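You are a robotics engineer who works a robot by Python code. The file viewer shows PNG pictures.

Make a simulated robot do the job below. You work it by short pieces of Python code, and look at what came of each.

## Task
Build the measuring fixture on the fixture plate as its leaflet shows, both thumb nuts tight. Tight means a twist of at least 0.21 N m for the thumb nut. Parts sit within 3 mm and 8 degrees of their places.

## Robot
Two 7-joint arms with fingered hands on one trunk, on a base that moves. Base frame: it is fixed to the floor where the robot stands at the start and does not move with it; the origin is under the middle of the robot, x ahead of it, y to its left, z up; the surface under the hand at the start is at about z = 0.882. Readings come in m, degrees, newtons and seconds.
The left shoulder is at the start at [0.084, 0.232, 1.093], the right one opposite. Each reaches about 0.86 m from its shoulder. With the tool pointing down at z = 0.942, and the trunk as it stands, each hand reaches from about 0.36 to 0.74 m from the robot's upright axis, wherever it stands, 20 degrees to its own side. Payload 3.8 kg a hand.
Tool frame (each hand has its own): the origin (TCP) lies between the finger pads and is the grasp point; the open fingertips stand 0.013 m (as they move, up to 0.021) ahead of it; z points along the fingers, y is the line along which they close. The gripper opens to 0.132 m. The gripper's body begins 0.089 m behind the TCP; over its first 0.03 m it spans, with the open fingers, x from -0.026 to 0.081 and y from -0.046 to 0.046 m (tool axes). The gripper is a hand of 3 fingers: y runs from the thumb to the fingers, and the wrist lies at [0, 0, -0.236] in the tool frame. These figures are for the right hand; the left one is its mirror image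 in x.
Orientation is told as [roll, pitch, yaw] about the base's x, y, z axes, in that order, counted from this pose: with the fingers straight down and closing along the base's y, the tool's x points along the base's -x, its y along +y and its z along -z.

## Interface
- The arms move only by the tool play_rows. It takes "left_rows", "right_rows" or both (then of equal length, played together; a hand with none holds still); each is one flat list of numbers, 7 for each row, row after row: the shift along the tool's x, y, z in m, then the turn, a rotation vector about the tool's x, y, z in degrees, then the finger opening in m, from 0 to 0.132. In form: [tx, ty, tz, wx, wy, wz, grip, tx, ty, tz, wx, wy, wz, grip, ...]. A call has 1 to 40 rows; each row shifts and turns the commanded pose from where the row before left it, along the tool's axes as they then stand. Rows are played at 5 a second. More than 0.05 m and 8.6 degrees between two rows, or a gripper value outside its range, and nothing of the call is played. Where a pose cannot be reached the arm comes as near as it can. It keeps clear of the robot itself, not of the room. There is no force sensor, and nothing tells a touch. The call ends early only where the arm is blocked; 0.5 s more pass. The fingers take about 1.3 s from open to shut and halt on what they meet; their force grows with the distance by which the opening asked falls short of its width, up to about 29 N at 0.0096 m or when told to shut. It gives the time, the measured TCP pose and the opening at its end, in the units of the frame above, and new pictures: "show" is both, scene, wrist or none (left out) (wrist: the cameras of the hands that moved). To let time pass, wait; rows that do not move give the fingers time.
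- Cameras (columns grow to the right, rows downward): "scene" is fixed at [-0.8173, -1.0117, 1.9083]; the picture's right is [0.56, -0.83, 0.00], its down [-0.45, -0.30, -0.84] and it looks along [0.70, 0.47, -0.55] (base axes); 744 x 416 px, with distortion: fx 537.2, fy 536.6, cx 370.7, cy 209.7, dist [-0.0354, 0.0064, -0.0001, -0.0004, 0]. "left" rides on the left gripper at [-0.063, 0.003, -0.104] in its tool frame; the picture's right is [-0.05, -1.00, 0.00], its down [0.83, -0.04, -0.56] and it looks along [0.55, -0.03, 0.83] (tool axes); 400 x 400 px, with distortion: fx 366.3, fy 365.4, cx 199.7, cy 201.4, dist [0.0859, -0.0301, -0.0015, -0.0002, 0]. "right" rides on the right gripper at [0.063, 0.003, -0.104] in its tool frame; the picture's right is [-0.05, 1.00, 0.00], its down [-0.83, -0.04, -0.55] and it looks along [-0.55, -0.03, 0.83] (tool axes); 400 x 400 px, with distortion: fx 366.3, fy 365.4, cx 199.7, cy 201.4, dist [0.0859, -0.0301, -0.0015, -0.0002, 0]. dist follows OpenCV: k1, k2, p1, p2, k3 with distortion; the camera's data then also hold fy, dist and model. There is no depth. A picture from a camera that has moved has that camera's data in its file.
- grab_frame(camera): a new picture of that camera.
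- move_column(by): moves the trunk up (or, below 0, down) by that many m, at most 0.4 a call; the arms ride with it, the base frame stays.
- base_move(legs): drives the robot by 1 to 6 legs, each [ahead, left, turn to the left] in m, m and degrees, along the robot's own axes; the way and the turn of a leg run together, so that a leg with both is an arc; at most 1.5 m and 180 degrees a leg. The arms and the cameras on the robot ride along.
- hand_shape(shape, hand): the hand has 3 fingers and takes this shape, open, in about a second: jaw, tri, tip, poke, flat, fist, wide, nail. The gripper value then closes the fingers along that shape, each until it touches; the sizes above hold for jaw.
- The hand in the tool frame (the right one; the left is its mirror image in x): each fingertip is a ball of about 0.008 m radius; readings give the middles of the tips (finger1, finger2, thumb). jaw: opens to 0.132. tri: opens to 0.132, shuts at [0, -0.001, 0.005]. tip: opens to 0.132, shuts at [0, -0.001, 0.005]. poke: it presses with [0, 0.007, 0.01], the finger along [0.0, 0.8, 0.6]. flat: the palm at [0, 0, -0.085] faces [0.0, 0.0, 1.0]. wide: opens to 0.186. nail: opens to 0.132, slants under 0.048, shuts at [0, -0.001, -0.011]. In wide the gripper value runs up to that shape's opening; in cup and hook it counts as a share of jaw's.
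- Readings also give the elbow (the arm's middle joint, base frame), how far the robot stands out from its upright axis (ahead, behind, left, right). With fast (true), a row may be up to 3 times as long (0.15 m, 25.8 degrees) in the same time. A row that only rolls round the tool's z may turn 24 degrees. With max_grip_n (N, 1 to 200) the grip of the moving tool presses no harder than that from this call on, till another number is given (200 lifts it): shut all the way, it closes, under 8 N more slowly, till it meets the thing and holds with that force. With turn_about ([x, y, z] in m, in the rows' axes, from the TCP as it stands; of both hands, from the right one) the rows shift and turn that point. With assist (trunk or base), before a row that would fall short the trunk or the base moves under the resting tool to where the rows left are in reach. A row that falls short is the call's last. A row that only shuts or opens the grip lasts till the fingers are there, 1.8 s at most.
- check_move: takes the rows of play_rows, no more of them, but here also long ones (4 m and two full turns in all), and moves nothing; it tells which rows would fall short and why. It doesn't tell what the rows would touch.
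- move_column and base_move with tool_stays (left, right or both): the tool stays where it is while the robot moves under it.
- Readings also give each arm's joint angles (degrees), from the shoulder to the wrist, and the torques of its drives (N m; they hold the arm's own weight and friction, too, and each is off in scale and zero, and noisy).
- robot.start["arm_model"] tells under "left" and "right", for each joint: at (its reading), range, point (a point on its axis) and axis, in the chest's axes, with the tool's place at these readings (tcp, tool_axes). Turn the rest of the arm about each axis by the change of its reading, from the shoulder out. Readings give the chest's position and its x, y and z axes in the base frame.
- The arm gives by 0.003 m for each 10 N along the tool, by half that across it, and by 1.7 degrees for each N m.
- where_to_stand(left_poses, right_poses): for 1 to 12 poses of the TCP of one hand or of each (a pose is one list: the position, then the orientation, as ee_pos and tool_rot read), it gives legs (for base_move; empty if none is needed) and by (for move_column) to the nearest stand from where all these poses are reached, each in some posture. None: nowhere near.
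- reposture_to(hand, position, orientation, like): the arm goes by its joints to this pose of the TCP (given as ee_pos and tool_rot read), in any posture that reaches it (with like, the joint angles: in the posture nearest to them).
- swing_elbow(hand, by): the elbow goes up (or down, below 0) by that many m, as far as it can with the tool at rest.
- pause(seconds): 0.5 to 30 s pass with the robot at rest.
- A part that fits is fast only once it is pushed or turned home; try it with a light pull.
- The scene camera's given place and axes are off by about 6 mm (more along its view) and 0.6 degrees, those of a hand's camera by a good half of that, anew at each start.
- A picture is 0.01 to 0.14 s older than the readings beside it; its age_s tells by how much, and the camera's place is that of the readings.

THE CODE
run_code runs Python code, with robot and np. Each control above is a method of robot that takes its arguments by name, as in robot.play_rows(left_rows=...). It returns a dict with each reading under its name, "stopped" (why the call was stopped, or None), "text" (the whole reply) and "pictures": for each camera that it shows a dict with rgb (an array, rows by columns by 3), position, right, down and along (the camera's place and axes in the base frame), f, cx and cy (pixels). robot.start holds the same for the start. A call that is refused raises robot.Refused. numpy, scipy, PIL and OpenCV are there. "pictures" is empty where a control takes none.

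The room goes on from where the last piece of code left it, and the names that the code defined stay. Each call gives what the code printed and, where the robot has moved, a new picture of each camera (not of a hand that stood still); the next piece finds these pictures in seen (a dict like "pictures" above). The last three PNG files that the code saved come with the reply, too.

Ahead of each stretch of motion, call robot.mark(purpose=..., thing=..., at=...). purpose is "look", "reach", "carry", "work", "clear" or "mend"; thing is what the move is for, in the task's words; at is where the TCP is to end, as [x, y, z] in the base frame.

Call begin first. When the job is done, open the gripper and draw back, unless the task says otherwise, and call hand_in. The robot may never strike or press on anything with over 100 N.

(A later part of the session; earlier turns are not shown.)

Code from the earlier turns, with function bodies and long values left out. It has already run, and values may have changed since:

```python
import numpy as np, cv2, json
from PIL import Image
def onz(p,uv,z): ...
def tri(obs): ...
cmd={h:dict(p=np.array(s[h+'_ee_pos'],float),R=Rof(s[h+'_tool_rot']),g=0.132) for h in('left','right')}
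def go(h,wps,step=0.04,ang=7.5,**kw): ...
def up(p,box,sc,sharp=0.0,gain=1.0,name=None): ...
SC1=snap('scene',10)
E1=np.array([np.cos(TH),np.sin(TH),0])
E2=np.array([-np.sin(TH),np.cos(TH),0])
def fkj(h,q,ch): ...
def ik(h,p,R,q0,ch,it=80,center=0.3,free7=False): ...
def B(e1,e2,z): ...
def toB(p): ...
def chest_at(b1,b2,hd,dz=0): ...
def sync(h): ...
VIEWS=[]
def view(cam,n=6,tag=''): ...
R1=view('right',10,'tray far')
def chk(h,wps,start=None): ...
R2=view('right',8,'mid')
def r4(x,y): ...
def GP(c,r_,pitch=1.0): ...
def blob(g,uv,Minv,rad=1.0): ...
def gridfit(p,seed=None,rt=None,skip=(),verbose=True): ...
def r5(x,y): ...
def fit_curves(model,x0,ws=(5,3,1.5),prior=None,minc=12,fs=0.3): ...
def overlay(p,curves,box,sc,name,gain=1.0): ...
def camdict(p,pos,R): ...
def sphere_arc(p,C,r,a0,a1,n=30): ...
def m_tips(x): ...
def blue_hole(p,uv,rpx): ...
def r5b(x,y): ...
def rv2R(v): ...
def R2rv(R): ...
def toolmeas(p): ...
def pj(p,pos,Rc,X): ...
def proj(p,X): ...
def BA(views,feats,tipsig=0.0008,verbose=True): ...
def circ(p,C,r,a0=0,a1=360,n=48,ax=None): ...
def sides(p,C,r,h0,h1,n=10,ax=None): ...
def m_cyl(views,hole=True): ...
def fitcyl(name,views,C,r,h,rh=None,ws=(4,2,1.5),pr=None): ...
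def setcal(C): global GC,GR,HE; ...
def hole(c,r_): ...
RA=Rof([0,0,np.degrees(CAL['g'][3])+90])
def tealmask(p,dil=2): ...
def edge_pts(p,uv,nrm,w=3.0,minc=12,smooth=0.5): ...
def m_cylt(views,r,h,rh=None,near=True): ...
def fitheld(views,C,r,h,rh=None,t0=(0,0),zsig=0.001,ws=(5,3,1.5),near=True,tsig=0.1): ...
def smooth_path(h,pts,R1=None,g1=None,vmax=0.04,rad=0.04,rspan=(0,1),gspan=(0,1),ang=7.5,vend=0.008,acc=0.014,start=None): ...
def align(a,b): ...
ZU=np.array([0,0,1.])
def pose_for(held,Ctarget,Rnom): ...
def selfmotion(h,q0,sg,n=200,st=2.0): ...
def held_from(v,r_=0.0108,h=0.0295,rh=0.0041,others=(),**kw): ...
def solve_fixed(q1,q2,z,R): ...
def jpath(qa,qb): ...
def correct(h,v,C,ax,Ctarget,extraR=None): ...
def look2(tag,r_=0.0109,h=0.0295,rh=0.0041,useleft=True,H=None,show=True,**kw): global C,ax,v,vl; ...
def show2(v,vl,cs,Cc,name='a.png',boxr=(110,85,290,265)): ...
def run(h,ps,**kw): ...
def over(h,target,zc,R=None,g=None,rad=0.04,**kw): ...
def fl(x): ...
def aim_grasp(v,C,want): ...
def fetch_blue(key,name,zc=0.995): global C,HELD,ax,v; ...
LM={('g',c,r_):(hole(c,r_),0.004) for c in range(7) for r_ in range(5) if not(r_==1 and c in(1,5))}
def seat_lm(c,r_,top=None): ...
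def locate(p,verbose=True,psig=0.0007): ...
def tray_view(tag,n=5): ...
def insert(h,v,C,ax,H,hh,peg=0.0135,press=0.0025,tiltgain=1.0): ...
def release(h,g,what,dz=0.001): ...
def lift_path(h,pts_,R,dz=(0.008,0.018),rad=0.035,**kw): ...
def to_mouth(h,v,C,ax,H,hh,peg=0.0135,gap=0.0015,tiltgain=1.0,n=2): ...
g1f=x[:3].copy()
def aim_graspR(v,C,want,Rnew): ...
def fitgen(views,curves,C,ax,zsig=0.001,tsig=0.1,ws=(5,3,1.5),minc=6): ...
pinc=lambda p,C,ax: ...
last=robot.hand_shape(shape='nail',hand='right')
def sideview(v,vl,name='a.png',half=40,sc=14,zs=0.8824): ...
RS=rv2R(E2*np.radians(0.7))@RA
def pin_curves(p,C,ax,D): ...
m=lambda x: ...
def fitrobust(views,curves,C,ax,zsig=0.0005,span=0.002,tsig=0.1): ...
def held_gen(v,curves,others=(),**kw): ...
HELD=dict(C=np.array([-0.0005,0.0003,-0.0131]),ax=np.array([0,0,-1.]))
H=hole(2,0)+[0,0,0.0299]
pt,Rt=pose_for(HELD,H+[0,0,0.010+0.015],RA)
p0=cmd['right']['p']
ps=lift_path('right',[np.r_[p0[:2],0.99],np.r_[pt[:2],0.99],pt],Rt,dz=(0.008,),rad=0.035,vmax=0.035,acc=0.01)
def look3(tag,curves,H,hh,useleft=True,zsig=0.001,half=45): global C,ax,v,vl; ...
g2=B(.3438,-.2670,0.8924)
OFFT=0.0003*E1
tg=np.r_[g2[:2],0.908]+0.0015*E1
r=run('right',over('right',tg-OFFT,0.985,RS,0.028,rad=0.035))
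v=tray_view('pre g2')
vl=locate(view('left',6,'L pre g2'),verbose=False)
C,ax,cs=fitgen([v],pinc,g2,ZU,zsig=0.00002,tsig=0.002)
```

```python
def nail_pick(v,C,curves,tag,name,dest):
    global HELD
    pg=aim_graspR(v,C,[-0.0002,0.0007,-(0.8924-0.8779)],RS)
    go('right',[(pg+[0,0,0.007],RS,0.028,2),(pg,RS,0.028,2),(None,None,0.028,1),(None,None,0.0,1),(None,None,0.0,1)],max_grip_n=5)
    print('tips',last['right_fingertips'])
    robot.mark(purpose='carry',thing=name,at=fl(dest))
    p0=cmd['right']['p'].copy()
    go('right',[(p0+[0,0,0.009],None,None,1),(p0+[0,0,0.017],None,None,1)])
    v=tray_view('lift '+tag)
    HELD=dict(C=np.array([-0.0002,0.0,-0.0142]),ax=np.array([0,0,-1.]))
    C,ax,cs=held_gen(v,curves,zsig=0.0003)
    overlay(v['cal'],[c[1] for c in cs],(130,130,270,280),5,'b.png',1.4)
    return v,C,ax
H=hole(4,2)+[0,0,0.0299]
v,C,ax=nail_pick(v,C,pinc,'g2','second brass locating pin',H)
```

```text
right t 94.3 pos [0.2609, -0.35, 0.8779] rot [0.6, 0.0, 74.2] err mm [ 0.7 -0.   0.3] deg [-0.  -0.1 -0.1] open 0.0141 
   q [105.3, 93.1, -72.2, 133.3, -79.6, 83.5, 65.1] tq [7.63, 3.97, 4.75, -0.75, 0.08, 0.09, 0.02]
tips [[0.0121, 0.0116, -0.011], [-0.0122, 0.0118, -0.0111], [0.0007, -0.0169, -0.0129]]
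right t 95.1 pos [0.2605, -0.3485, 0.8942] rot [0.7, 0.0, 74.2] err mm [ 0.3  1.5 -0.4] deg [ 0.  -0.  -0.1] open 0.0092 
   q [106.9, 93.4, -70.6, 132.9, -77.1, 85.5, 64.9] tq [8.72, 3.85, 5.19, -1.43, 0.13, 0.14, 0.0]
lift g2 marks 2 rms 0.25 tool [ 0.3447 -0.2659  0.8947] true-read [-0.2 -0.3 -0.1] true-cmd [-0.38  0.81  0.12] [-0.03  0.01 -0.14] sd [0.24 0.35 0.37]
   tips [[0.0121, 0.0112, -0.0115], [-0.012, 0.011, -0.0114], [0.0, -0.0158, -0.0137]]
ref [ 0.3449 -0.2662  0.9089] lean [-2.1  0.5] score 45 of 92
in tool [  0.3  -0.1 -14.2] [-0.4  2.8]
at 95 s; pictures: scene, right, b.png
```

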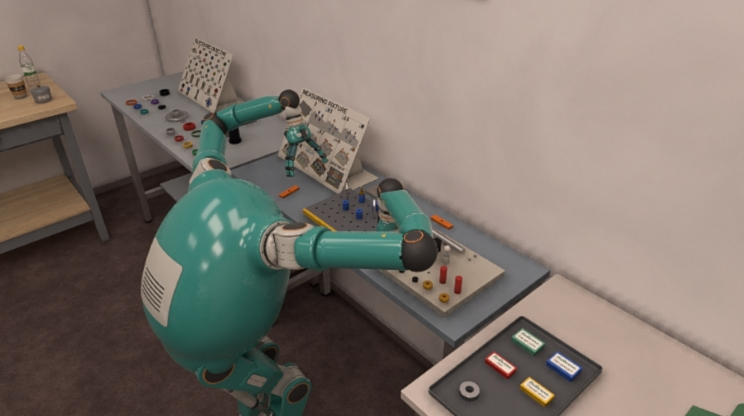

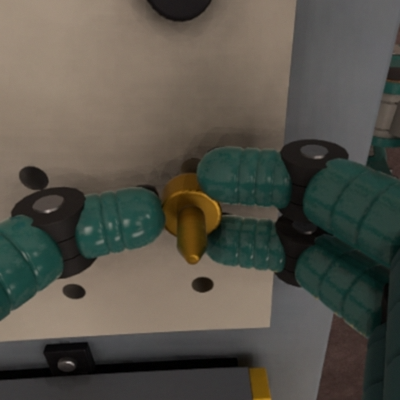

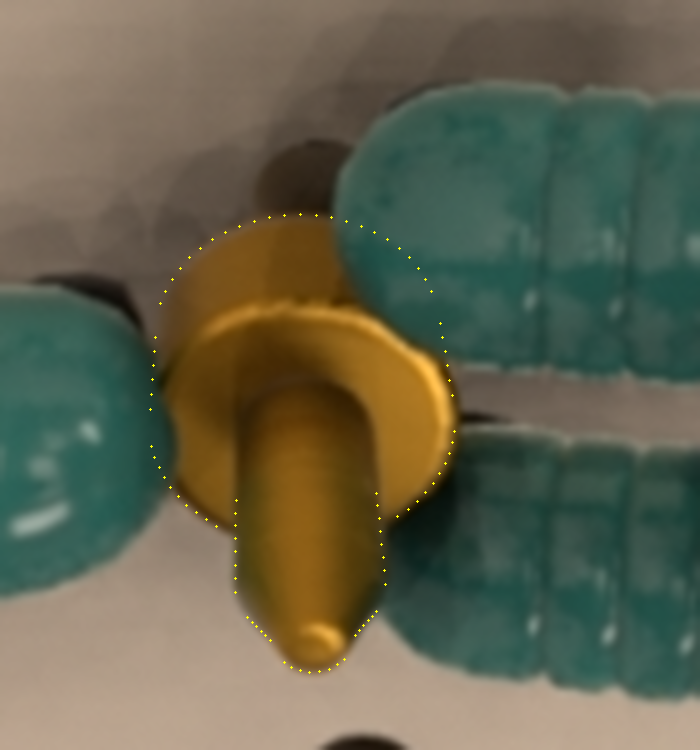

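```python
LM[('t','g2')]=(np.r_[g2[:2],0.8824],0.0041)
pt,Rt=pose_for(HELD,H+[0,0,0.010+0.0145],RA); p0=cmd['right']['p']
ps=smooth_path('right',[np.r_[p0[:2],0.95],B(.385,-.10,0.975),np.r_[pt[:2],0.975],pt],Rt,rad=0.03,vmax=0.035,acc=0.01)
print([np.round(toB(q[0]),3).tolist() for q in ps])
r=run('right',ps)
look3('hover g2',pinc,H,0.010)
```

```text
[[0.345, -0.267, 0.902], [0.345, -0.267, 0.919], [0.347, -0.259, 0.944], [0.354, -0.23, 0.955], [0.361, -0.199, 0.96], [0.369, -0.167, 0.965], [0.377, -0.135, 0.97], [0.386, -0.104, 0.974], [0.399, -0.074, 0.975], [0.415, -0.045, 0.973], [0.423, -0.032, 0.953], [0.423, -0.031, 0.936], [0.423, -0.031, 0.928]]
right t 98.1 pos [0.3981, -0.1441, 0.9274] rot [2.9, -0.6, 74.2] err mm [-0.7  0.4 -1. ] deg [ 0.2  0.  -0.1] open 0.0081 
   q [121.7, 47.1, -74.2, 100.2, -75.8, 92.0, 80.7] tq [14.7, 4.61, 6.48, -0.76, 0.07, -0.03, 0.08]
hover g2 marks 13 rms 0.55 tool [ 0.4228 -0.0317  0.9277] true-read [ 0.  -0.1 -0.1] true-cmd [-0.15 -0.19 -0.73] [ 0.23 -0.04 -0.04] sd [0.03 0.02 0.06]
tips [[0.0133, 0.0099, -0.0107], [-0.012, 0.011, -0.0114], [0.0003, -0.0157, -0.013]]
ref [ 0.4234 -0.0323  0.9424] lean [-0.6  0.2] score 71 of 184
in tool [  0.4   0.1 -14.7] [-0.9  3.3]
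seat err mm [-0.25 -0.39 14.28]
at 98 s; pictures: scene, right, a.png
```

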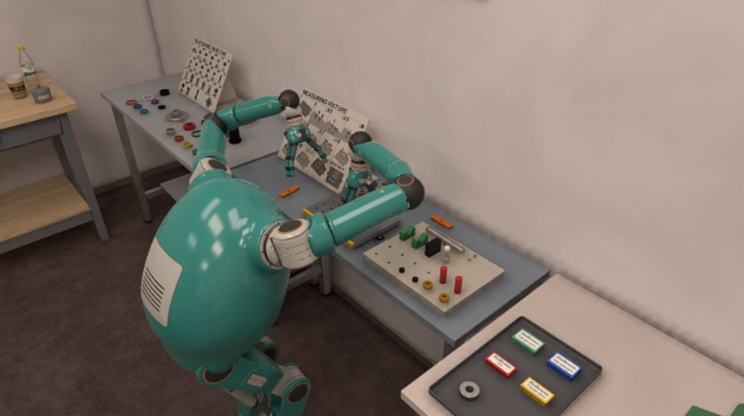

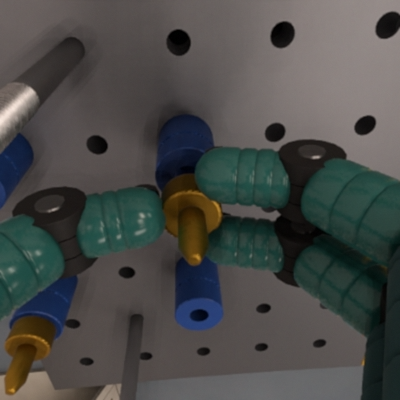

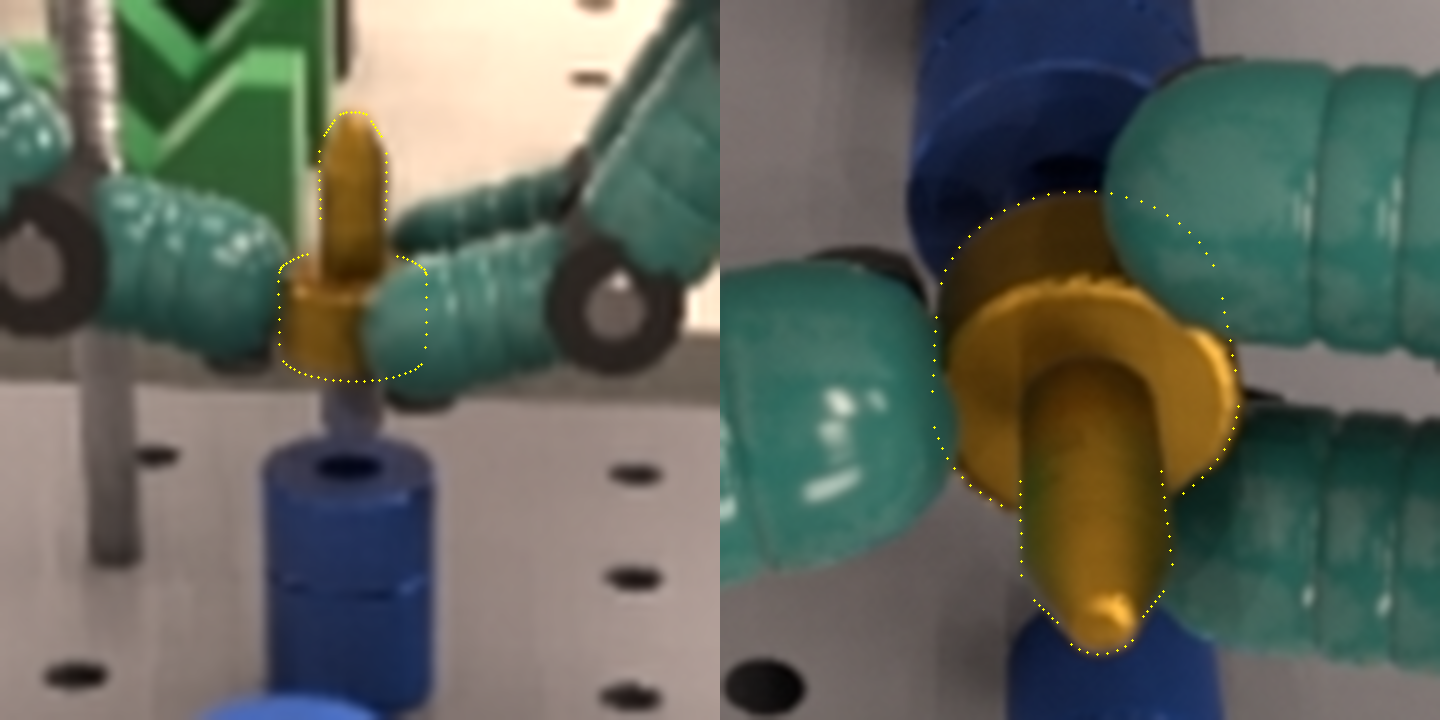

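```python
robot.mark(purpose='work',thing='press the second locating pin home',at=fl(H-[0,0,0.004]))
r=insert('right',v,C,ax,H,0.010,peg=0.0105,press=0.0018,tiltgain=0.5)
look3('seat g2',pinc,H,0.010)
```

```text
right t 99.6 pos [0.3996, -0.1446, 0.9145] rot [2.8, -0.3, 74.2] err mm [ 0.6 -0.4  2.2] deg [-0.3 -0.2 -0.1] open 0.0082 
   q [120.6, 46.5, -75.0, 100.2, -76.9, 91.2, 80.8] tq [13.1, 2.96, 4.99, -0.53, 0.16, -0.05, -0.04]
seat g2 marks 12 rms 0.76 tool [ 0.4233 -0.0308  0.9141] true-read [-0.7  0.4 -0.7] true-cmd [0.12 0.27 1.8 ] [-0.15 -0.13 -0.1 ] sd [0.02 0.02 0.05]
tips [[0.0133, 0.0099, -0.0107], [-0.0109, 0.0104, -0.0108], [0.0003, -0.0157, -0.013]]
ref [ 0.424  -0.0314  0.929 ] lean [ 0.5 -0.2] score 77 of 184
in tool [  0.5   0.  -14.9] [-0.1  2.4]
seat err mm [0.16 0.55 0.93]
at 100 s; pictures: scene, right, a.png
```

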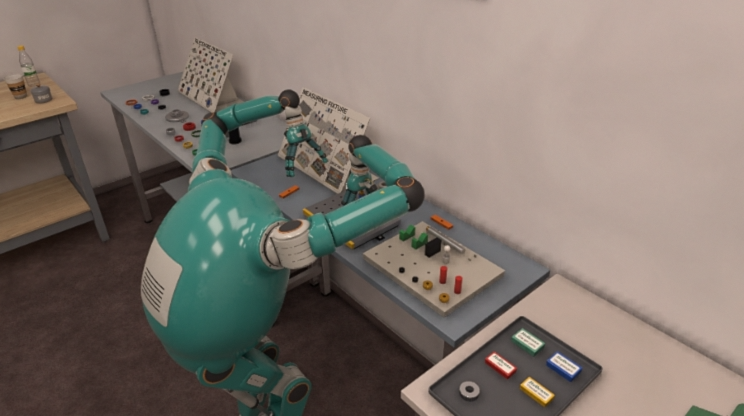

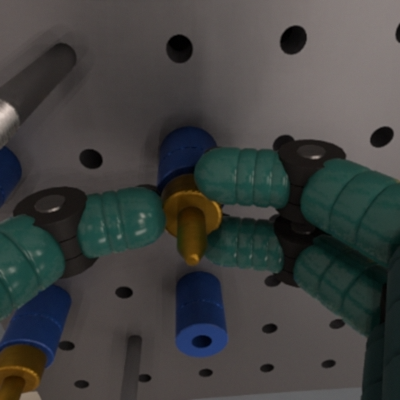

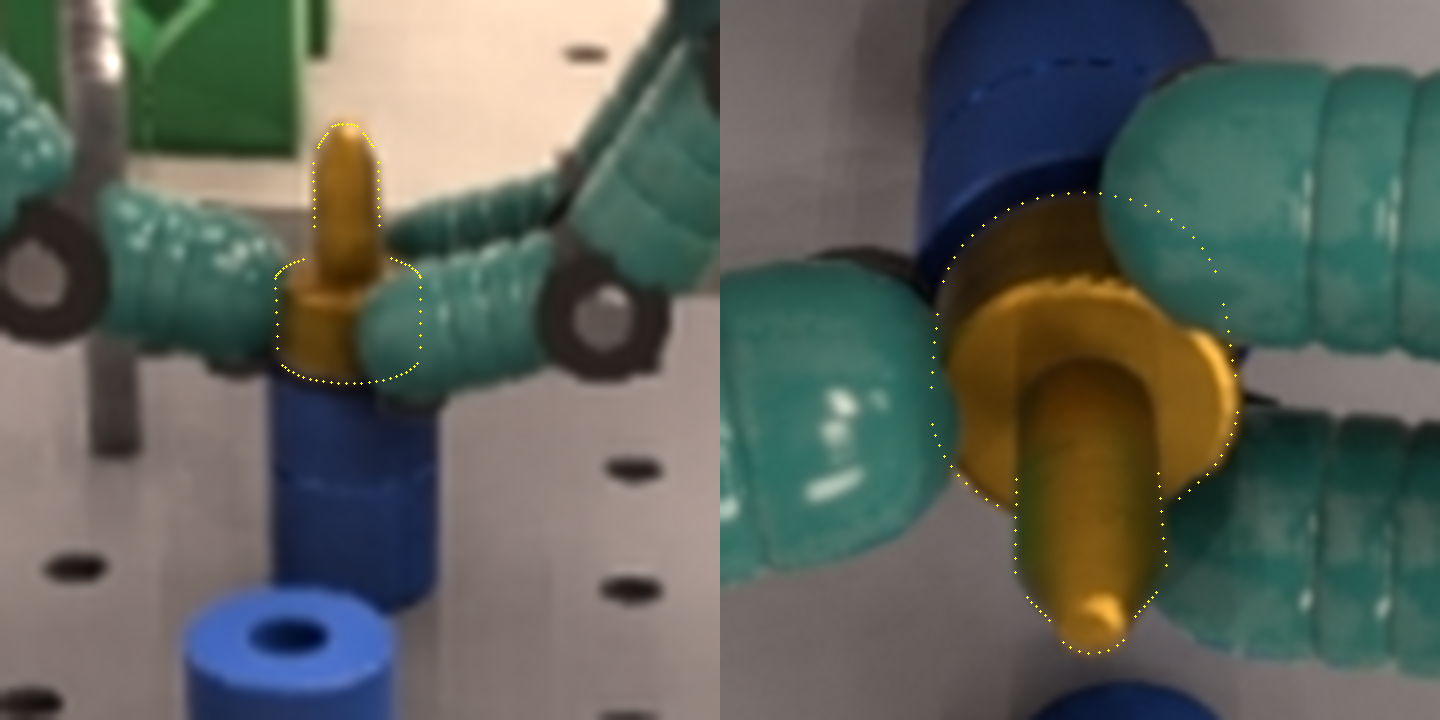

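```python
r=release('right',0.028,'second brass locating pin'); LM.pop(('s',4,2)); assert r['right_opening']>0.023
v=locate(view('right',5,'rel g2')); vl=locate(view('left',6,'L rel g2'),verbose=False)
C,ax,cs=fitgen([v,vl],pinc,hole(4,2)+[0,0,0.04],ZU); print(toB(C-hole(4,2))*1000)
C,ax,cs=fitgen([v,vl],pinc,hole(2,0)+[0,0,0.04],ZU); print(toB(C-hole(2,0))*1000)
k1=B(.3438,-.3231,0.8924)
OFFT=-0.0003*E1
tg=np.r_[k1[:2],0.903]+0.0007*E1
robot.mark(purpose='reach',thing='first black rest button',at=fl(np.r_[tg[:2],0.879]))
p0=cmd['right']['p']
ps=smooth_path('right',[np.r_[p0[:2],0.972],B(.375,-.10,0.972),np.r_[(tg-OFFT)[:2],0.95],tg-OFFT],RS,0.028,rad=0.03,rspan=(0.15,0.85))
print([np.round(toB(q[0]),3).tolist() for q in ps])
r=run('right',ps)
v=tray_view('pre k1'); vl=locate(view('left',6,'L pre k1'),verbose=False)
up(v,(140,110,260,230),8,0.3,2.2,name='a.png')
```

```text
right t 100.6 pos [0.3985, -0.144, 0.9119] rot [3.1, -0.2, 74.2] err mm [-0.5  0.2 -1.4] deg [-0.3  0.1 -0.1] open 0.0244 
   q [120.4, 46.4, -75.1, 100.2, -77.0, 91.2, 80.8] tq [14.55, 3.96, 6.33, -0.77, 0.02, -0.02, 0.04]
rel g2 marks 13 rms 0.75 tool [ 0.423  -0.0309  0.9121] true-read [-0.2  0.1  0. ] true-cmd [-0.19  0.18 -1.28] [-0.24  0.06 -0.07] sd [0.02 0.02 0.06]
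ref [ 0.4244 -0.0314  0.9286] lean deg (e1,e2) [-0.6 -0.5] fit 0.22 179
[ 0.6582  0.4604 40.4428]
ref [0.4958 0.0401 0.9285] lean deg (e1,e2) [-0.8  0.7] fit 0.21 129
[ 0.066  -0.0001 40.3391]
[[0.423, -0.031, 0.921], [0.423, -0.031, 0.942], [0.414, -0.044, 0.97], [0.392, -0.075, 0.972], [0.375, -0.109, 0.971], [0.369, -0.147, 0.967], [0.364, -0.184, 0.964], [0.358, -0.222, 0.96], [0.353, -0.26, 0.956], [0.348, -0.297, 0.952], [0.345, -0.322, 0.932], [0.345, -0.323, 0.911], [0.345, -0.323, 0.903]]
right t 103.7 pos [0.2438, -0.405, 0.9035] rot [0.7, 0.1, 74.2] err mm [-0.9 -0.8  0.5] deg [-0.1  0.  -0.1] open 0.0293 
   q [103.5, 103.4, -68.7, 130.5, -74.9, 85.6, 52.5] tq [6.99, 4.84, 5.27, -1.36, 0.01, -0.02, -0.04]
pre k1 marks 5 rms 0.22 tool [ 0.3436 -0.3235  0.9036] true-read [-1.1  0.2 -0. ] true-cmd [-1.19 -0.45  0.6 ] [-0.11  0.07 -0.08] sd [0.19 0.18 0.28]
   tips [[0.013, 0.0218, -0.0105], [-0.0113, 0.0228, -0.0107], [0.0002, -0.0232, -0.0117]]
at 104 s; pictures: scene, right, a.png
```

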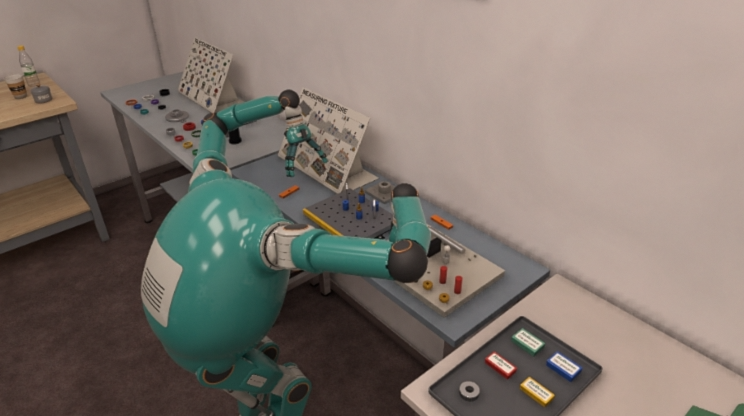

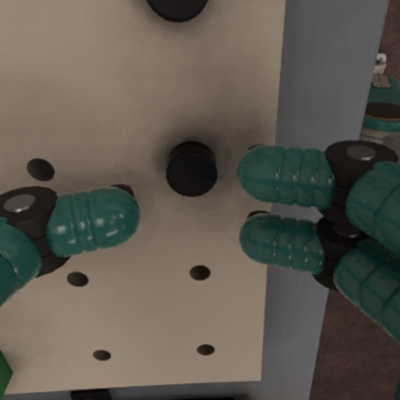

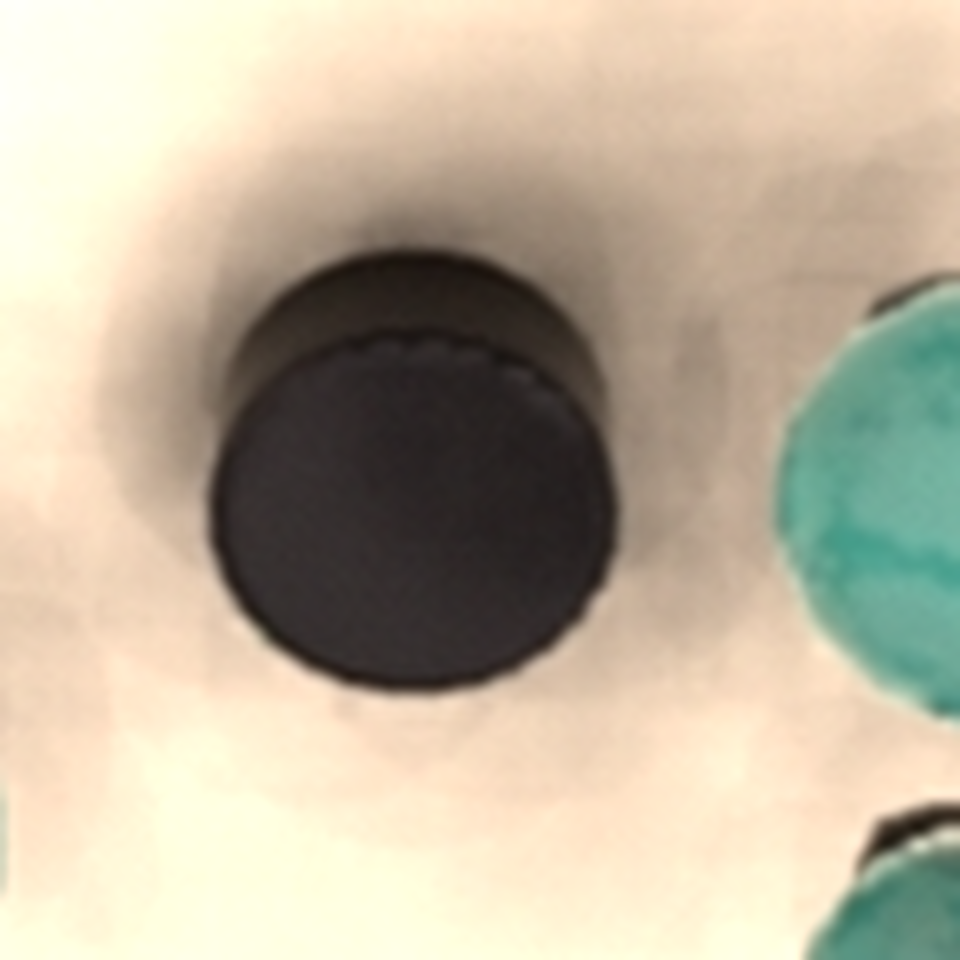

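```python
def btn_curves(p,C,ax,r,h):
    out=[circ(p,C-ax*h,r,110,250,24,ax),circ(p,C-ax*0.0007,r,-85,85,30,ax)]+sides(p,C,r,-h*0.85,-h*0.15,6,ax)
    return [(p,u) for u in out]
vs=[v['cal'],R2['cal'],R1['cal']]
m=lambda x:sum([btn_curves(p,x[:3],ZU,x[3],x[4]) for p in vs],[])
x,e,n=fit_curves(m,np.r_[k1,0.0088,0.010],ws=(3,2,1.5),minc=8); print(toB(x[:3]),x[3:]*1000,e,n)
BTN=x[3:].copy(); btnc=lambda p,C,ax:btn_curves(p,C,ax,BTN[0],BTN[1])
assert abs(x[2]-0.8924)<0.0012
C,ax,cs=fitgen([v],btnc,np.r_[x[:2],0.8924],ZU,zsig=0.00002,tsig=0.002); print(v['tool'][1].T@(C-v['tool'][0])*1000)
H=hole(2,2)+[0,0,0.0299]
v,C,ax=nail_pick(v,C,btnc,'k1','first black rest button',H)
```

```text
[ 0.3437 -0.3231  0.8929] [8.7678 9.609 ] 0.10780608231159755 198
ref [ 0.3438 -0.3228  0.8924] lean deg (e1,e2) [0. 0.] fit 0.19 69
[-0.7482 -0.3235 11.1857]
right t 105.6 pos [0.2471, -0.4036, 0.8788] rot [0.6, 0.1, 74.2] err mm [1.6 0.3 1.5] deg [-0.1 -0.1 -0.1] open 0.0142 
   q [100.5, 102.4, -70.1, 131.1, -78.4, 82.2, 53.3] tq [6.21, 4.78, 4.26, -0.81, 0.06, 0.03, 0.0]
tips [[0.0119, 0.0129, -0.0109], [-0.0121, 0.0127, -0.0109], [0.0003, -0.0172, -0.0118]]
right t 106.5 pos [0.245, -0.4045, 0.8942] rot [0.6, 0.1, 74.2] err mm [-0.5 -0.6 -0.1] deg [-0.1 -0.1 -0.1] open 0.0091 
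   q [101.8, 102.9, -68.5, 130.7, -76.2, 84.5, 52.8] tq [7.65, 4.2, 5.54, -1.76, 0.05, 0.13, 0.02]
lift k1 marks 4 rms 0.22 tool [ 0.3449 -0.3229  0.8943] true-read [-0.5  0.   0.3] true-cmd [-0.56 -0.29  0.03] [-0.08 -0.03 -0.12] sd [0.22 0.31 0.32]
   tips [[0.0121, 0.0105, -0.0114], [-0.0117, 0.0116, -0.0114], [0.0004, -0.0147, -0.0126]]
ref [ 0.3447 -0.323   0.9084] lean [-5.4  2.6] score 29 of 66
in tool [  0.1   0.4 -14.1] [-2.5  6. ]
at 107 s; pictures: scene, right, b.png
```

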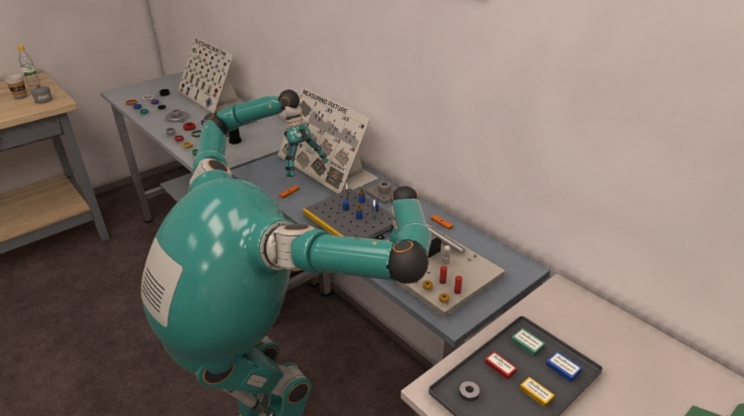

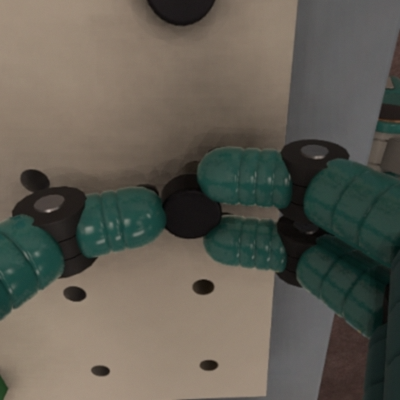

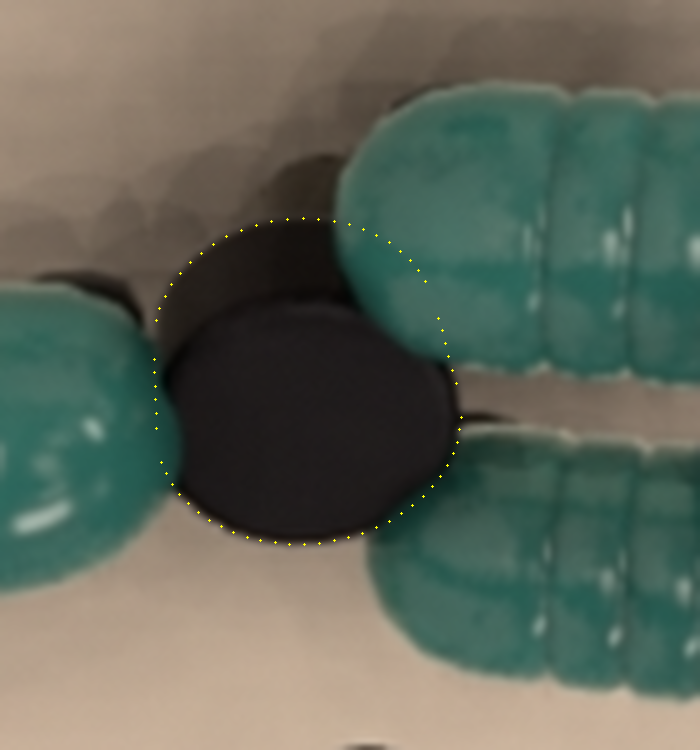

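```python
LM[('t','k1')]=(np.r_[k1[:2],0.8824],0.0041)
HELD['ax']=np.array([0,np.sin(np.radians(4)),-1]);HELD['ax']/=np.linalg.norm(HELD['ax'])
pt,Rt=pose_for(HELD,H+[0,0,0.010+0.0145],RA); p0=cmd['right']['p']
ps=smooth_path('right',[np.r_[p0[:2],0.93],B(.37,-.07,0.966),np.r_[pt[:2],0.963],pt],Rt,rad=0.03,vmax=0.035,acc=0.01)
print([np.round(toB(q[0]),3).tolist() for q in ps])
r=run('right',ps)
look3('hover k1',btnc,H,0.010)
```

```text
[[0.345, -0.323, 0.902], [0.346, -0.319, 0.918], [0.348, -0.299, 0.933], [0.351, -0.267, 0.938], [0.354, -0.234, 0.943], [0.357, -0.202, 0.947], [0.36, -0.17, 0.952], [0.363, -0.138, 0.956], [0.367, -0.105, 0.961], [0.372, -0.073, 0.965], [0.383, -0.043, 0.965], [0.397, -0.013, 0.964], [0.412, 0.016, 0.964], [0.422, 0.037, 0.952], [0.423, 0.04, 0.936], [0.423, 0.04, 0.929]]
right t 110.2 pos [0.4196, -0.0758, 0.9275] rot [4.0, -0.1, 74.2] err mm [ 1.3 -0.2 -1. ] deg [ 0.1 -0.  -0.1] open 0.0088 
   q [124.3, 34.2, -74.7, 88.1, -75.6, 93.2, 81.9] tq [15.79, 4.88, 6.43, -1.01, 0.13, 0.04, 0.04]
hover k1 marks 9 rms 0.53 tool [0.4236 0.0402 0.9279] true-read [-0.9 -0.3 -0. ] true-cmd [ 0.44  0.01 -0.6 ] [ 0.06  0.03 -0.13] sd [0.04 0.04 0.05]
tips [[0.0121, 0.0105, -0.0114], [-0.0117, 0.0116, -0.0114], [0.0004, -0.0147, -0.0126]]
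ref [0.4243 0.0402 0.9416] lean [-2.8  1.3] score 44 of 132
in tool [  0.    0.3 -13.6] [-1.3  6.8]
seat err mm [ 0.98 -0.17 13.5 ]
at 110 s; pictures: scene, right, a.png
```

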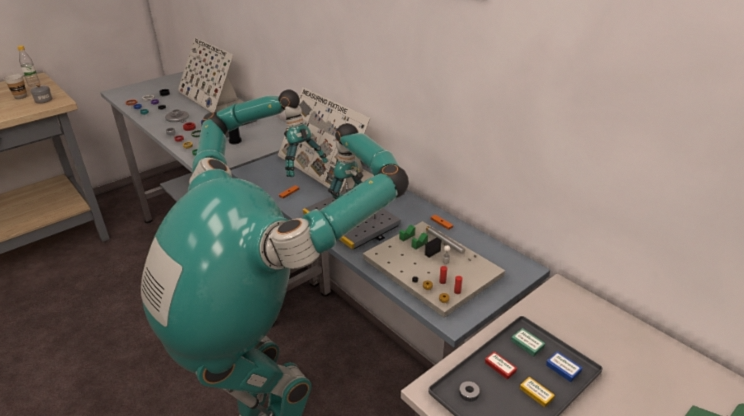

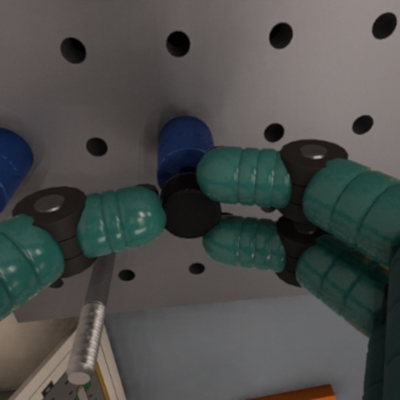

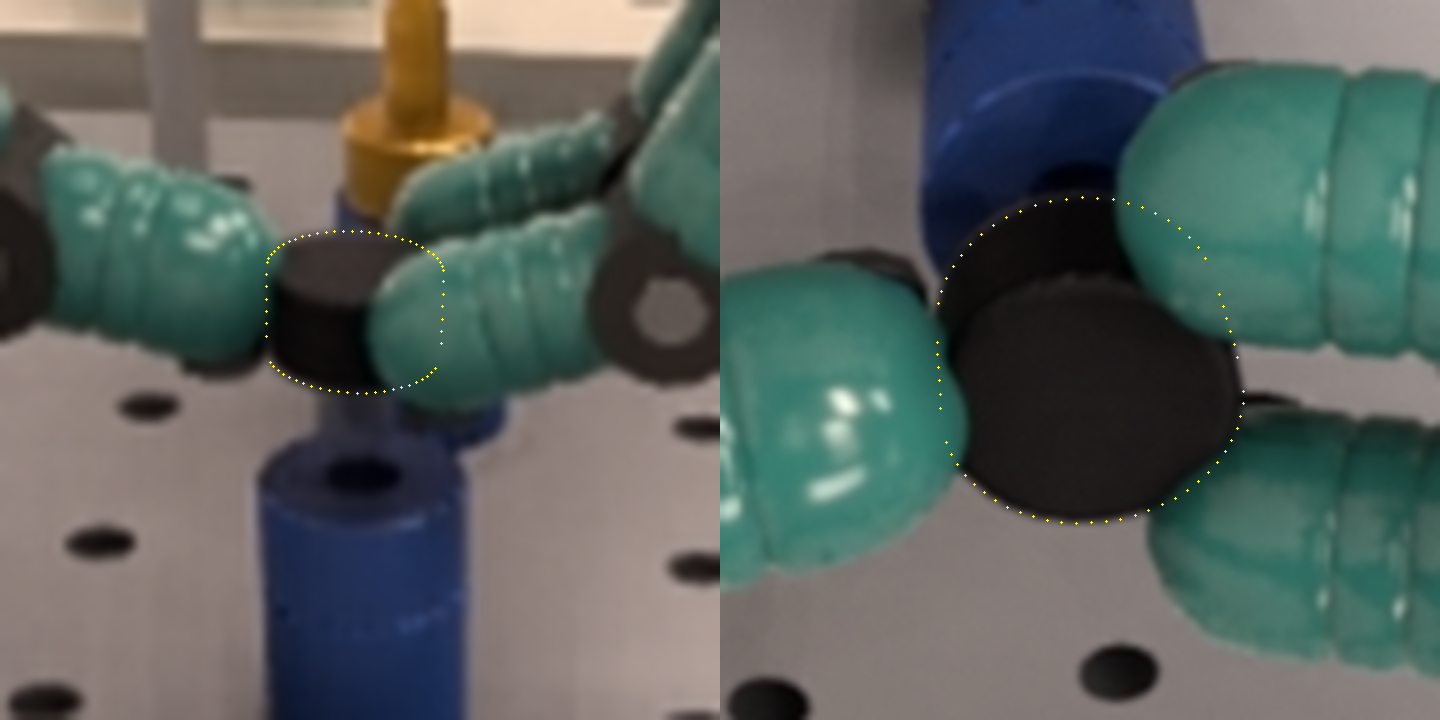

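```python
robot.mark(purpose='work',thing='press the first rest button home',at=fl(H-[0,0,0.004]))
r=insert('right',v,C,ax,H,0.010,peg=0.0105,press=0.0018,tiltgain=0.6)
look3('seat k1',btnc,H,0.010)
```

```text
right t 111.8 pos [0.4184, -0.0757, 0.9143] rot [5.5, -0.8, 74.1] err mm [ 1.3 -0.7  1. ] deg [-0.  -0.2 -0.2] open 0.0087 
   q [122.4, 34.3, -74.8, 87.9, -75.6, 92.1, 81.1] tq [14.84, 3.89, 5.46, -0.61, 0.15, 0.08, 0.0]
seat k1 marks 8 rms 0.8 tool [0.4225 0.04   0.9146] true-read [-0.8 -0.  -0.7] true-cmd [ 0.61 -0.53  1.34] [ 0.09 -0.01 -0.11] sd [0.03 0.02 0.05]
tips [[0.0121, 0.0105, -0.0114], [-0.0117, 0.0116, -0.0114], [-0.0003, -0.015, -0.0129]]
ref [0.4234 0.0401 0.9281] lean [-2.   1.5] score 32 of 132
in tool [ -0.4   0.4 -13.5] [-2.3  7.7]
seat err mm [-0.04 -0.24  0.05]
at 112 s; pictures: scene, right, a.png
```

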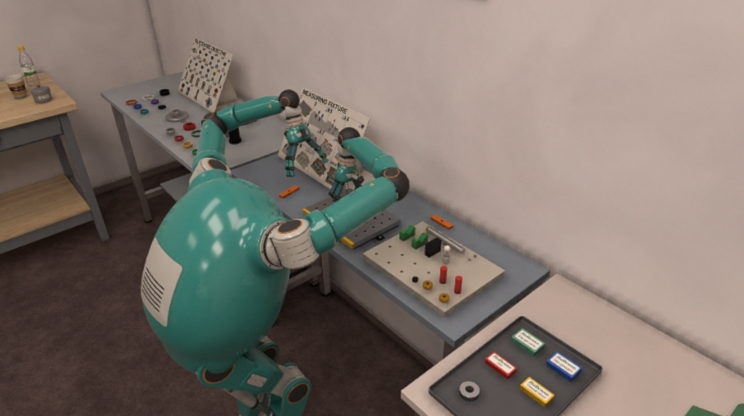

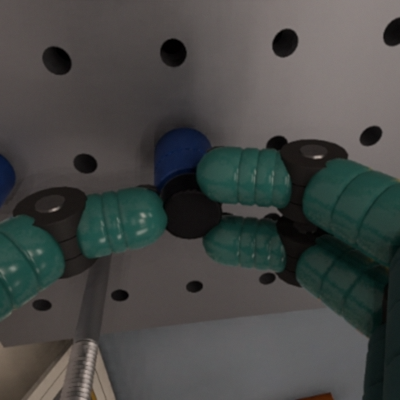

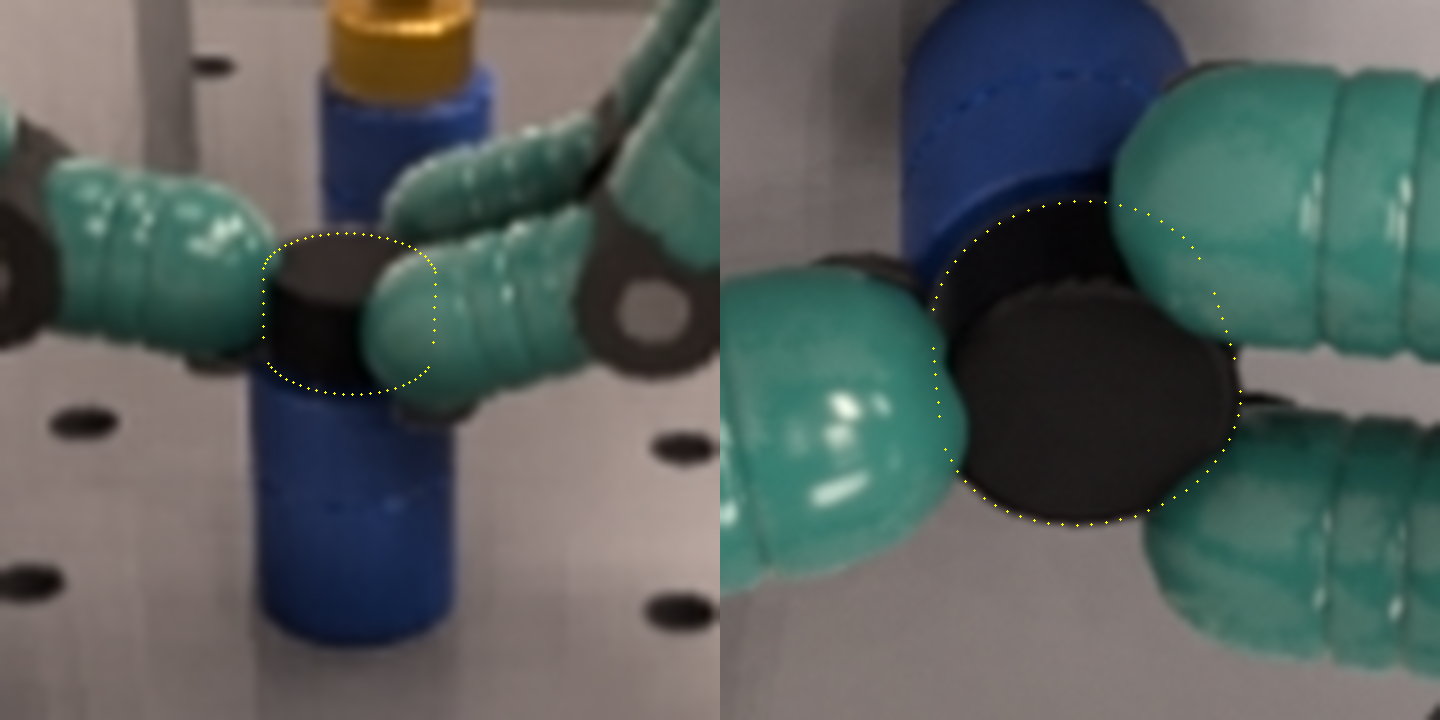

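```python
r=release('right',0.028,'first black rest button'); LM.pop(('s',2,2)); assert r['right_opening']>0.023
v=locate(view('right',5,'rel k1')); vl=locate(view('left',6,'L rel k1'),verbose=False)
C,ax,cs=fitgen([v,vl],btnc,hole(2,2)+[0,0,0.04],ZU); print(toB(C-hole(2,2))*1000)
VC=[x for x in VIEWS if x['tag']=='crossed'][0]
def sc8(x,y): return (330+(x+.5)/8-.5,195+(y+.5)/8-.5)
for n,a,b in[('n1',r5b(586,318),sc8(781,708)),('n2',r5b(222,315),sc8(914,810)),('r1',r5b(541,650),sc8(910,588)),('r2',r5b(243,661),sc8(1030,665)),('k2',r5b(823,266),sc8(680,672))]:
    X,e=tri([(R1['cal'],a),(SC1,b)]); print(n,toB(X),e,[toB(onz(R1['cal'],a,z))[:2] for z in(0.895,0.905,0.915)])
k2=B(.3438,-.3791,0.8924)
OFFT=-0.0008*E1-0.0004*E2
tg=np.r_[k2[:2],0.912]+0.0007*E1
robot.mark(purpose='reach',thing='second black rest button',at=fl(np.r_[tg[:2],0.879]))
p0=cmd['right']['p']
ps=smooth_path('right',[np.r_[p0[:2],0.965],B(.368,-.06,0.968),np.r_[(tg-OFFT)[:2],0.955],tg-OFFT],RS,0.028,rad=0.03,rspan=(0.15,0.85))
print([np.round(toB(q[0]),3).tolist() for q in ps])
r=run('right',ps)
v=tray_view('pre k2')
C,ax,cs=fitgen([v],btnc,k2,ZU,zsig=0.00002,tsig=0.002); print(v['tool'][1].T@(C-v['tool'][0])*1000)
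```

```text
right t 113.0 pos [0.418, -0.0762, 0.914] rot [5.7, -0.8, 74.2] err mm [ 0.9 -1.2 -0.3] deg [ 0.   0.  -0.1] open 0.0278 
   q [122.4, 34.2, -74.8, 88.0, -75.6, 92.1, 81.2] tq [16.44, 4.5, 6.3, -1.11, 0.17, 0.09, 0.02]
rel k1 marks 8 rms 0.8 tool [0.4221 0.0399 0.9138] true-read [-1.  -0.  -0.8] true-cmd [ 0.27 -0.63 -0.45] [ 0.02  0.13 -0.08] sd [0.03 0.02 0.06]
ref [0.4235 0.0401 0.9285] lean deg (e1,e2) [0.1 1.6] fit 0.21 135
[-0.2725  0.0382 40.3485]
n1 [ 0.3447 -0.4253  0.9157] [array([-1.9,  5.3]), array([-1.6,  0.8])] [array([ 0.3498, -0.424 ]), array([ 0.3449, -0.4237]), array([ 0.3399, -0.4233])]
n2 [ 0.3429 -0.4901  0.9129] [array([-1.7,  6. ]), array([-1.7,  1.1])] [array([ 0.3457, -0.4921]), array([ 0.3409, -0.4896]), array([ 0.3361, -0.4871])]
r1 [ 0.3964 -0.4354  0.9462] [array([-1. ,  6.4]), array([-1.5,  1.4])] [array([ 0.4272, -0.438 ]), array([ 0.4198, -0.4372]), array([ 0.4124, -0.4364])]
r2 [ 0.3981 -0.4897  0.9443] [array([-1. ,  7.1]), array([-1.6,  1.7])] [array([ 0.4266, -0.5014]), array([ 0.4193, -0.4986]), array([ 0.4119, -0.4958])]
k2 [ 0.3387 -0.3828  0.9091] [array([-1.9,  3.9]), array([-1.2,  0.5])] [array([ 0.3416, -0.3796]), array([ 0.3369, -0.3807]), array([ 0.3323, -0.3818])]
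[[0.422, 0.04, 0.922], [0.422, 0.04, 0.943], [0.411, 0.02, 0.965], [0.393, -0.013, 0.967], [0.376, -0.047, 0.967], [0.366, -0.084, 0.967], [0.364, -0.121, 0.965], [0.361, -0.159, 0.964], [0.358, -0.197, 0.962], [0.356, -0.235, 0.961], [0.353, -0.273, 0.959], [0.35, -0.311, 0.958], [0.347, -0.348, 0.956], [0.345, -0.376, 0.94], [0.345, -0.379, 0.92], [0.345, -0.379, 0.912]]
right t 116.7 pos [0.2312, -0.4574, 0.9118] rot [0.7, 0.3, 74.3] err mm [ 1.   0.5 -0.2] deg [-0.3  0.1 -0. ] open 0.0288 
   q [101.8, 110.9, -69.3, 125.8, -73.3, 85.5, 40.3] tq [5.68, 4.7, 5.3, -1.46, -0.02, 0.0, -0.01]
pre k2 marks 6 rms 0.28 tool [ 0.3447 -0.3788  0.9122] true-read [-0.8  0.   0.1] true-cmd [-0.59 -0.06  0.22] [-0.21  0.1  -0.03] sd [0.19 0.17 0.3 ]
   tips [[0.0123, 0.0218, -0.0111], [-0.0125, 0.0226, -0.0107], [-0.0002, -0.0228, -0.0117]]
ref [ 0.3438 -0.3789  0.8924] lean deg (e1,e2) [-0.  0.] fit 0.21 69
[ 0.0731  0.6423 19.8257]
at 117 s; pictures: scene, right
```

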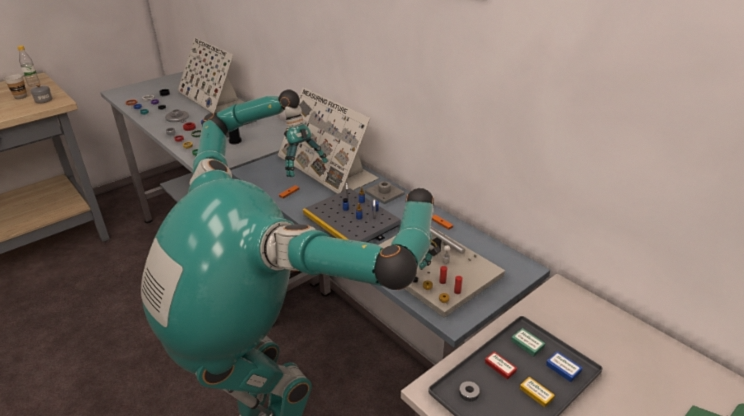

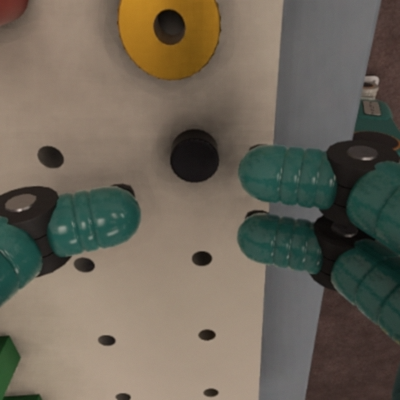

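```python
VK2=v
H=hole(4,0)+[0,0,0.0299]
v,C,ax=nail_pick(v,C,btnc,'k2','second black rest button',H)
```

```text
right t 118.6 pos [0.2295, -0.4579, 0.8775] rot [0.7, 0.2, 74.2] err mm [-0.2  0.3 -0.2] deg [-0.2  0.1 -0.1] open 0.0139 
   q [97.8, 110.3, -71.6, 127.1, -77.2, 80.1, 40.8] tq [5.02, 4.97, 4.69, -0.97, 0.06, 0.07, -0.01]
tips [[0.0123, 0.0123, -0.011], [-0.0121, 0.0121, -0.0119], [0.0003, -0.0166, -0.0126]]
right t 119.5 pos [0.2301, -0.459, 0.8946] rot [0.7, 0.2, 74.2] err mm [ 0.4 -0.8 -0.1] deg [-0.2  0.1 -0.1] open 0.009 
   q [99.1, 110.8, -69.8, 126.6, -75.2, 82.7, 40.5] tq [6.54, 4.97, 5.8, -1.76, 0.17, 0.13, 0.02]
lift k2 marks 4 rms 0.21 tool [ 0.3443 -0.3793  0.8947] true-read [-1.3  0.2 -0.4] true-cmd [-0.59 -0.24  0.06] [-0.2   0.09 -0.03] sd [0.23 0.32 0.33]
   tips [[0.0119, 0.0114, -0.0112], [-0.0114, 0.0107, -0.0105], [0.0005, -0.0145, -0.0126]]
ref [ 0.3441 -0.3794  0.9088] lean [-5.2  1. ] score 29 of 66
in tool [  0.1   0.4 -14. ] [-0.8  6. ]
at 119 s; pictures: scene, right, b.png
```

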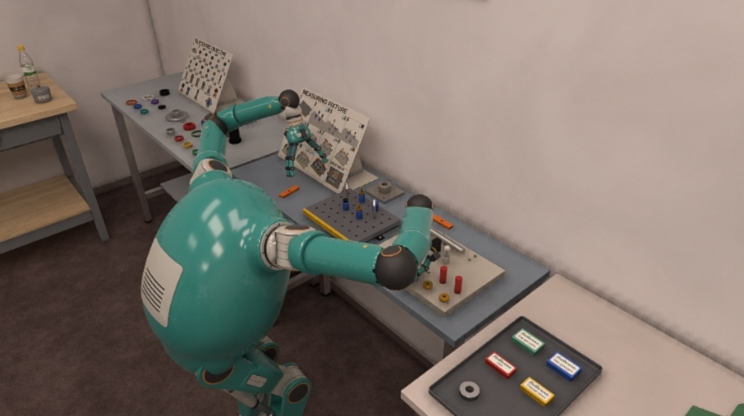

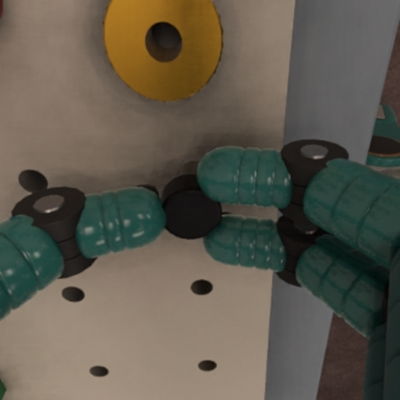

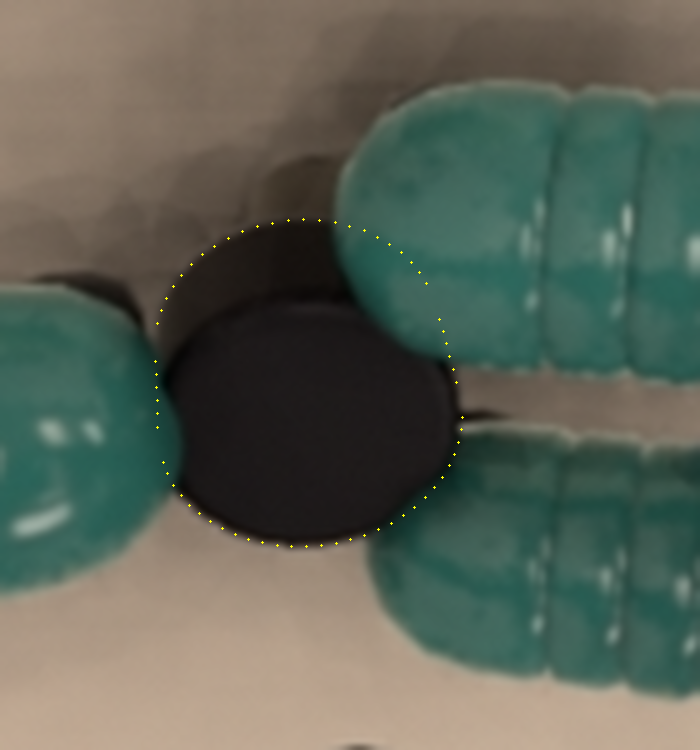

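```python
LM[('t','k2')]=(np.r_[k2[:2],0.8824],0.0041)
HELD['ax']=np.array([-np.sin(np.radians(1)),np.sin(np.radians(5.5)),-1]);HELD['ax']/=np.linalg.norm(HELD['ax']); HELD['C']=np.array([0,0.0003,-0.0136])
pt,Rt=pose_for(HELD,H+[0,0,0.010+0.0145],RA); p0=cmd['right']['p']; pt=pt-0.0005*E1
ps=smooth_path('right',[np.r_[p0[:2],0.95],B(.455,-.13,0.985),np.r_[pt[:2],0.982],pt],Rt,rad=0.03,vmax=0.035,acc=0.01)
print([np.round(toB(q[0]),3).tolist() for q in ps])
r=run('right',ps)
look3('hover k2',btnc,H,0.010)
```

```text
[[0.345, -0.379, 0.902], [0.345, -0.379, 0.919], [0.348, -0.372, 0.944], [0.36, -0.344, 0.955], [0.374, -0.314, 0.959], [0.387, -0.284, 0.963], [0.4, -0.253, 0.968], [0.414, -0.223, 0.972], [0.427, -0.193, 0.976], [0.44, -0.163, 0.98], [0.454, -0.133, 0.984], [0.466, -0.102, 0.984], [0.479, -0.071, 0.983], [0.49, -0.041, 0.977], [0.494, -0.032, 0.954], [0.494, -0.032, 0.937], [0.494, -0.032, 0.929]]
right t 123.3 pos [0.467, -0.1636, 0.9286] rot [5.5, -1.1, 74.2] err mm [-0.3  0.4 -0.4] deg [ 0.1 -0.  -0.1] open 0.0089 
   q [120.9, 41.3, -73.2, 79.1, -76.7, 96.6, 65.8] tq [16.62, 5.12, 6.22, -0.73, 0.11, 0.03, 0.0]
hover k2 marks 5 rms 1.28 tool [ 0.4943 -0.0319  0.9285] true-read [-0.8 -0.  -0.1] true-cmd [ 0.05 -0.18 -0.51] [ 0.24  0.01 -0.13] sd [0.07 0.03 0.12]
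tips [[0.0119, 0.0114, -0.0112], [-0.0121, 0.0112, -0.0105], [0.0005, -0.0145, -0.0126]]
ref [ 0.4955 -0.0323  0.9425] lean [ 1.1 -1.1] score 42 of 132
in tool [  0.2   0.1 -14.1] [-0.1  4.4]
seat err mm [-0.41 -0.21 14.42]
at 123 s; pictures: scene, right, a.png
```

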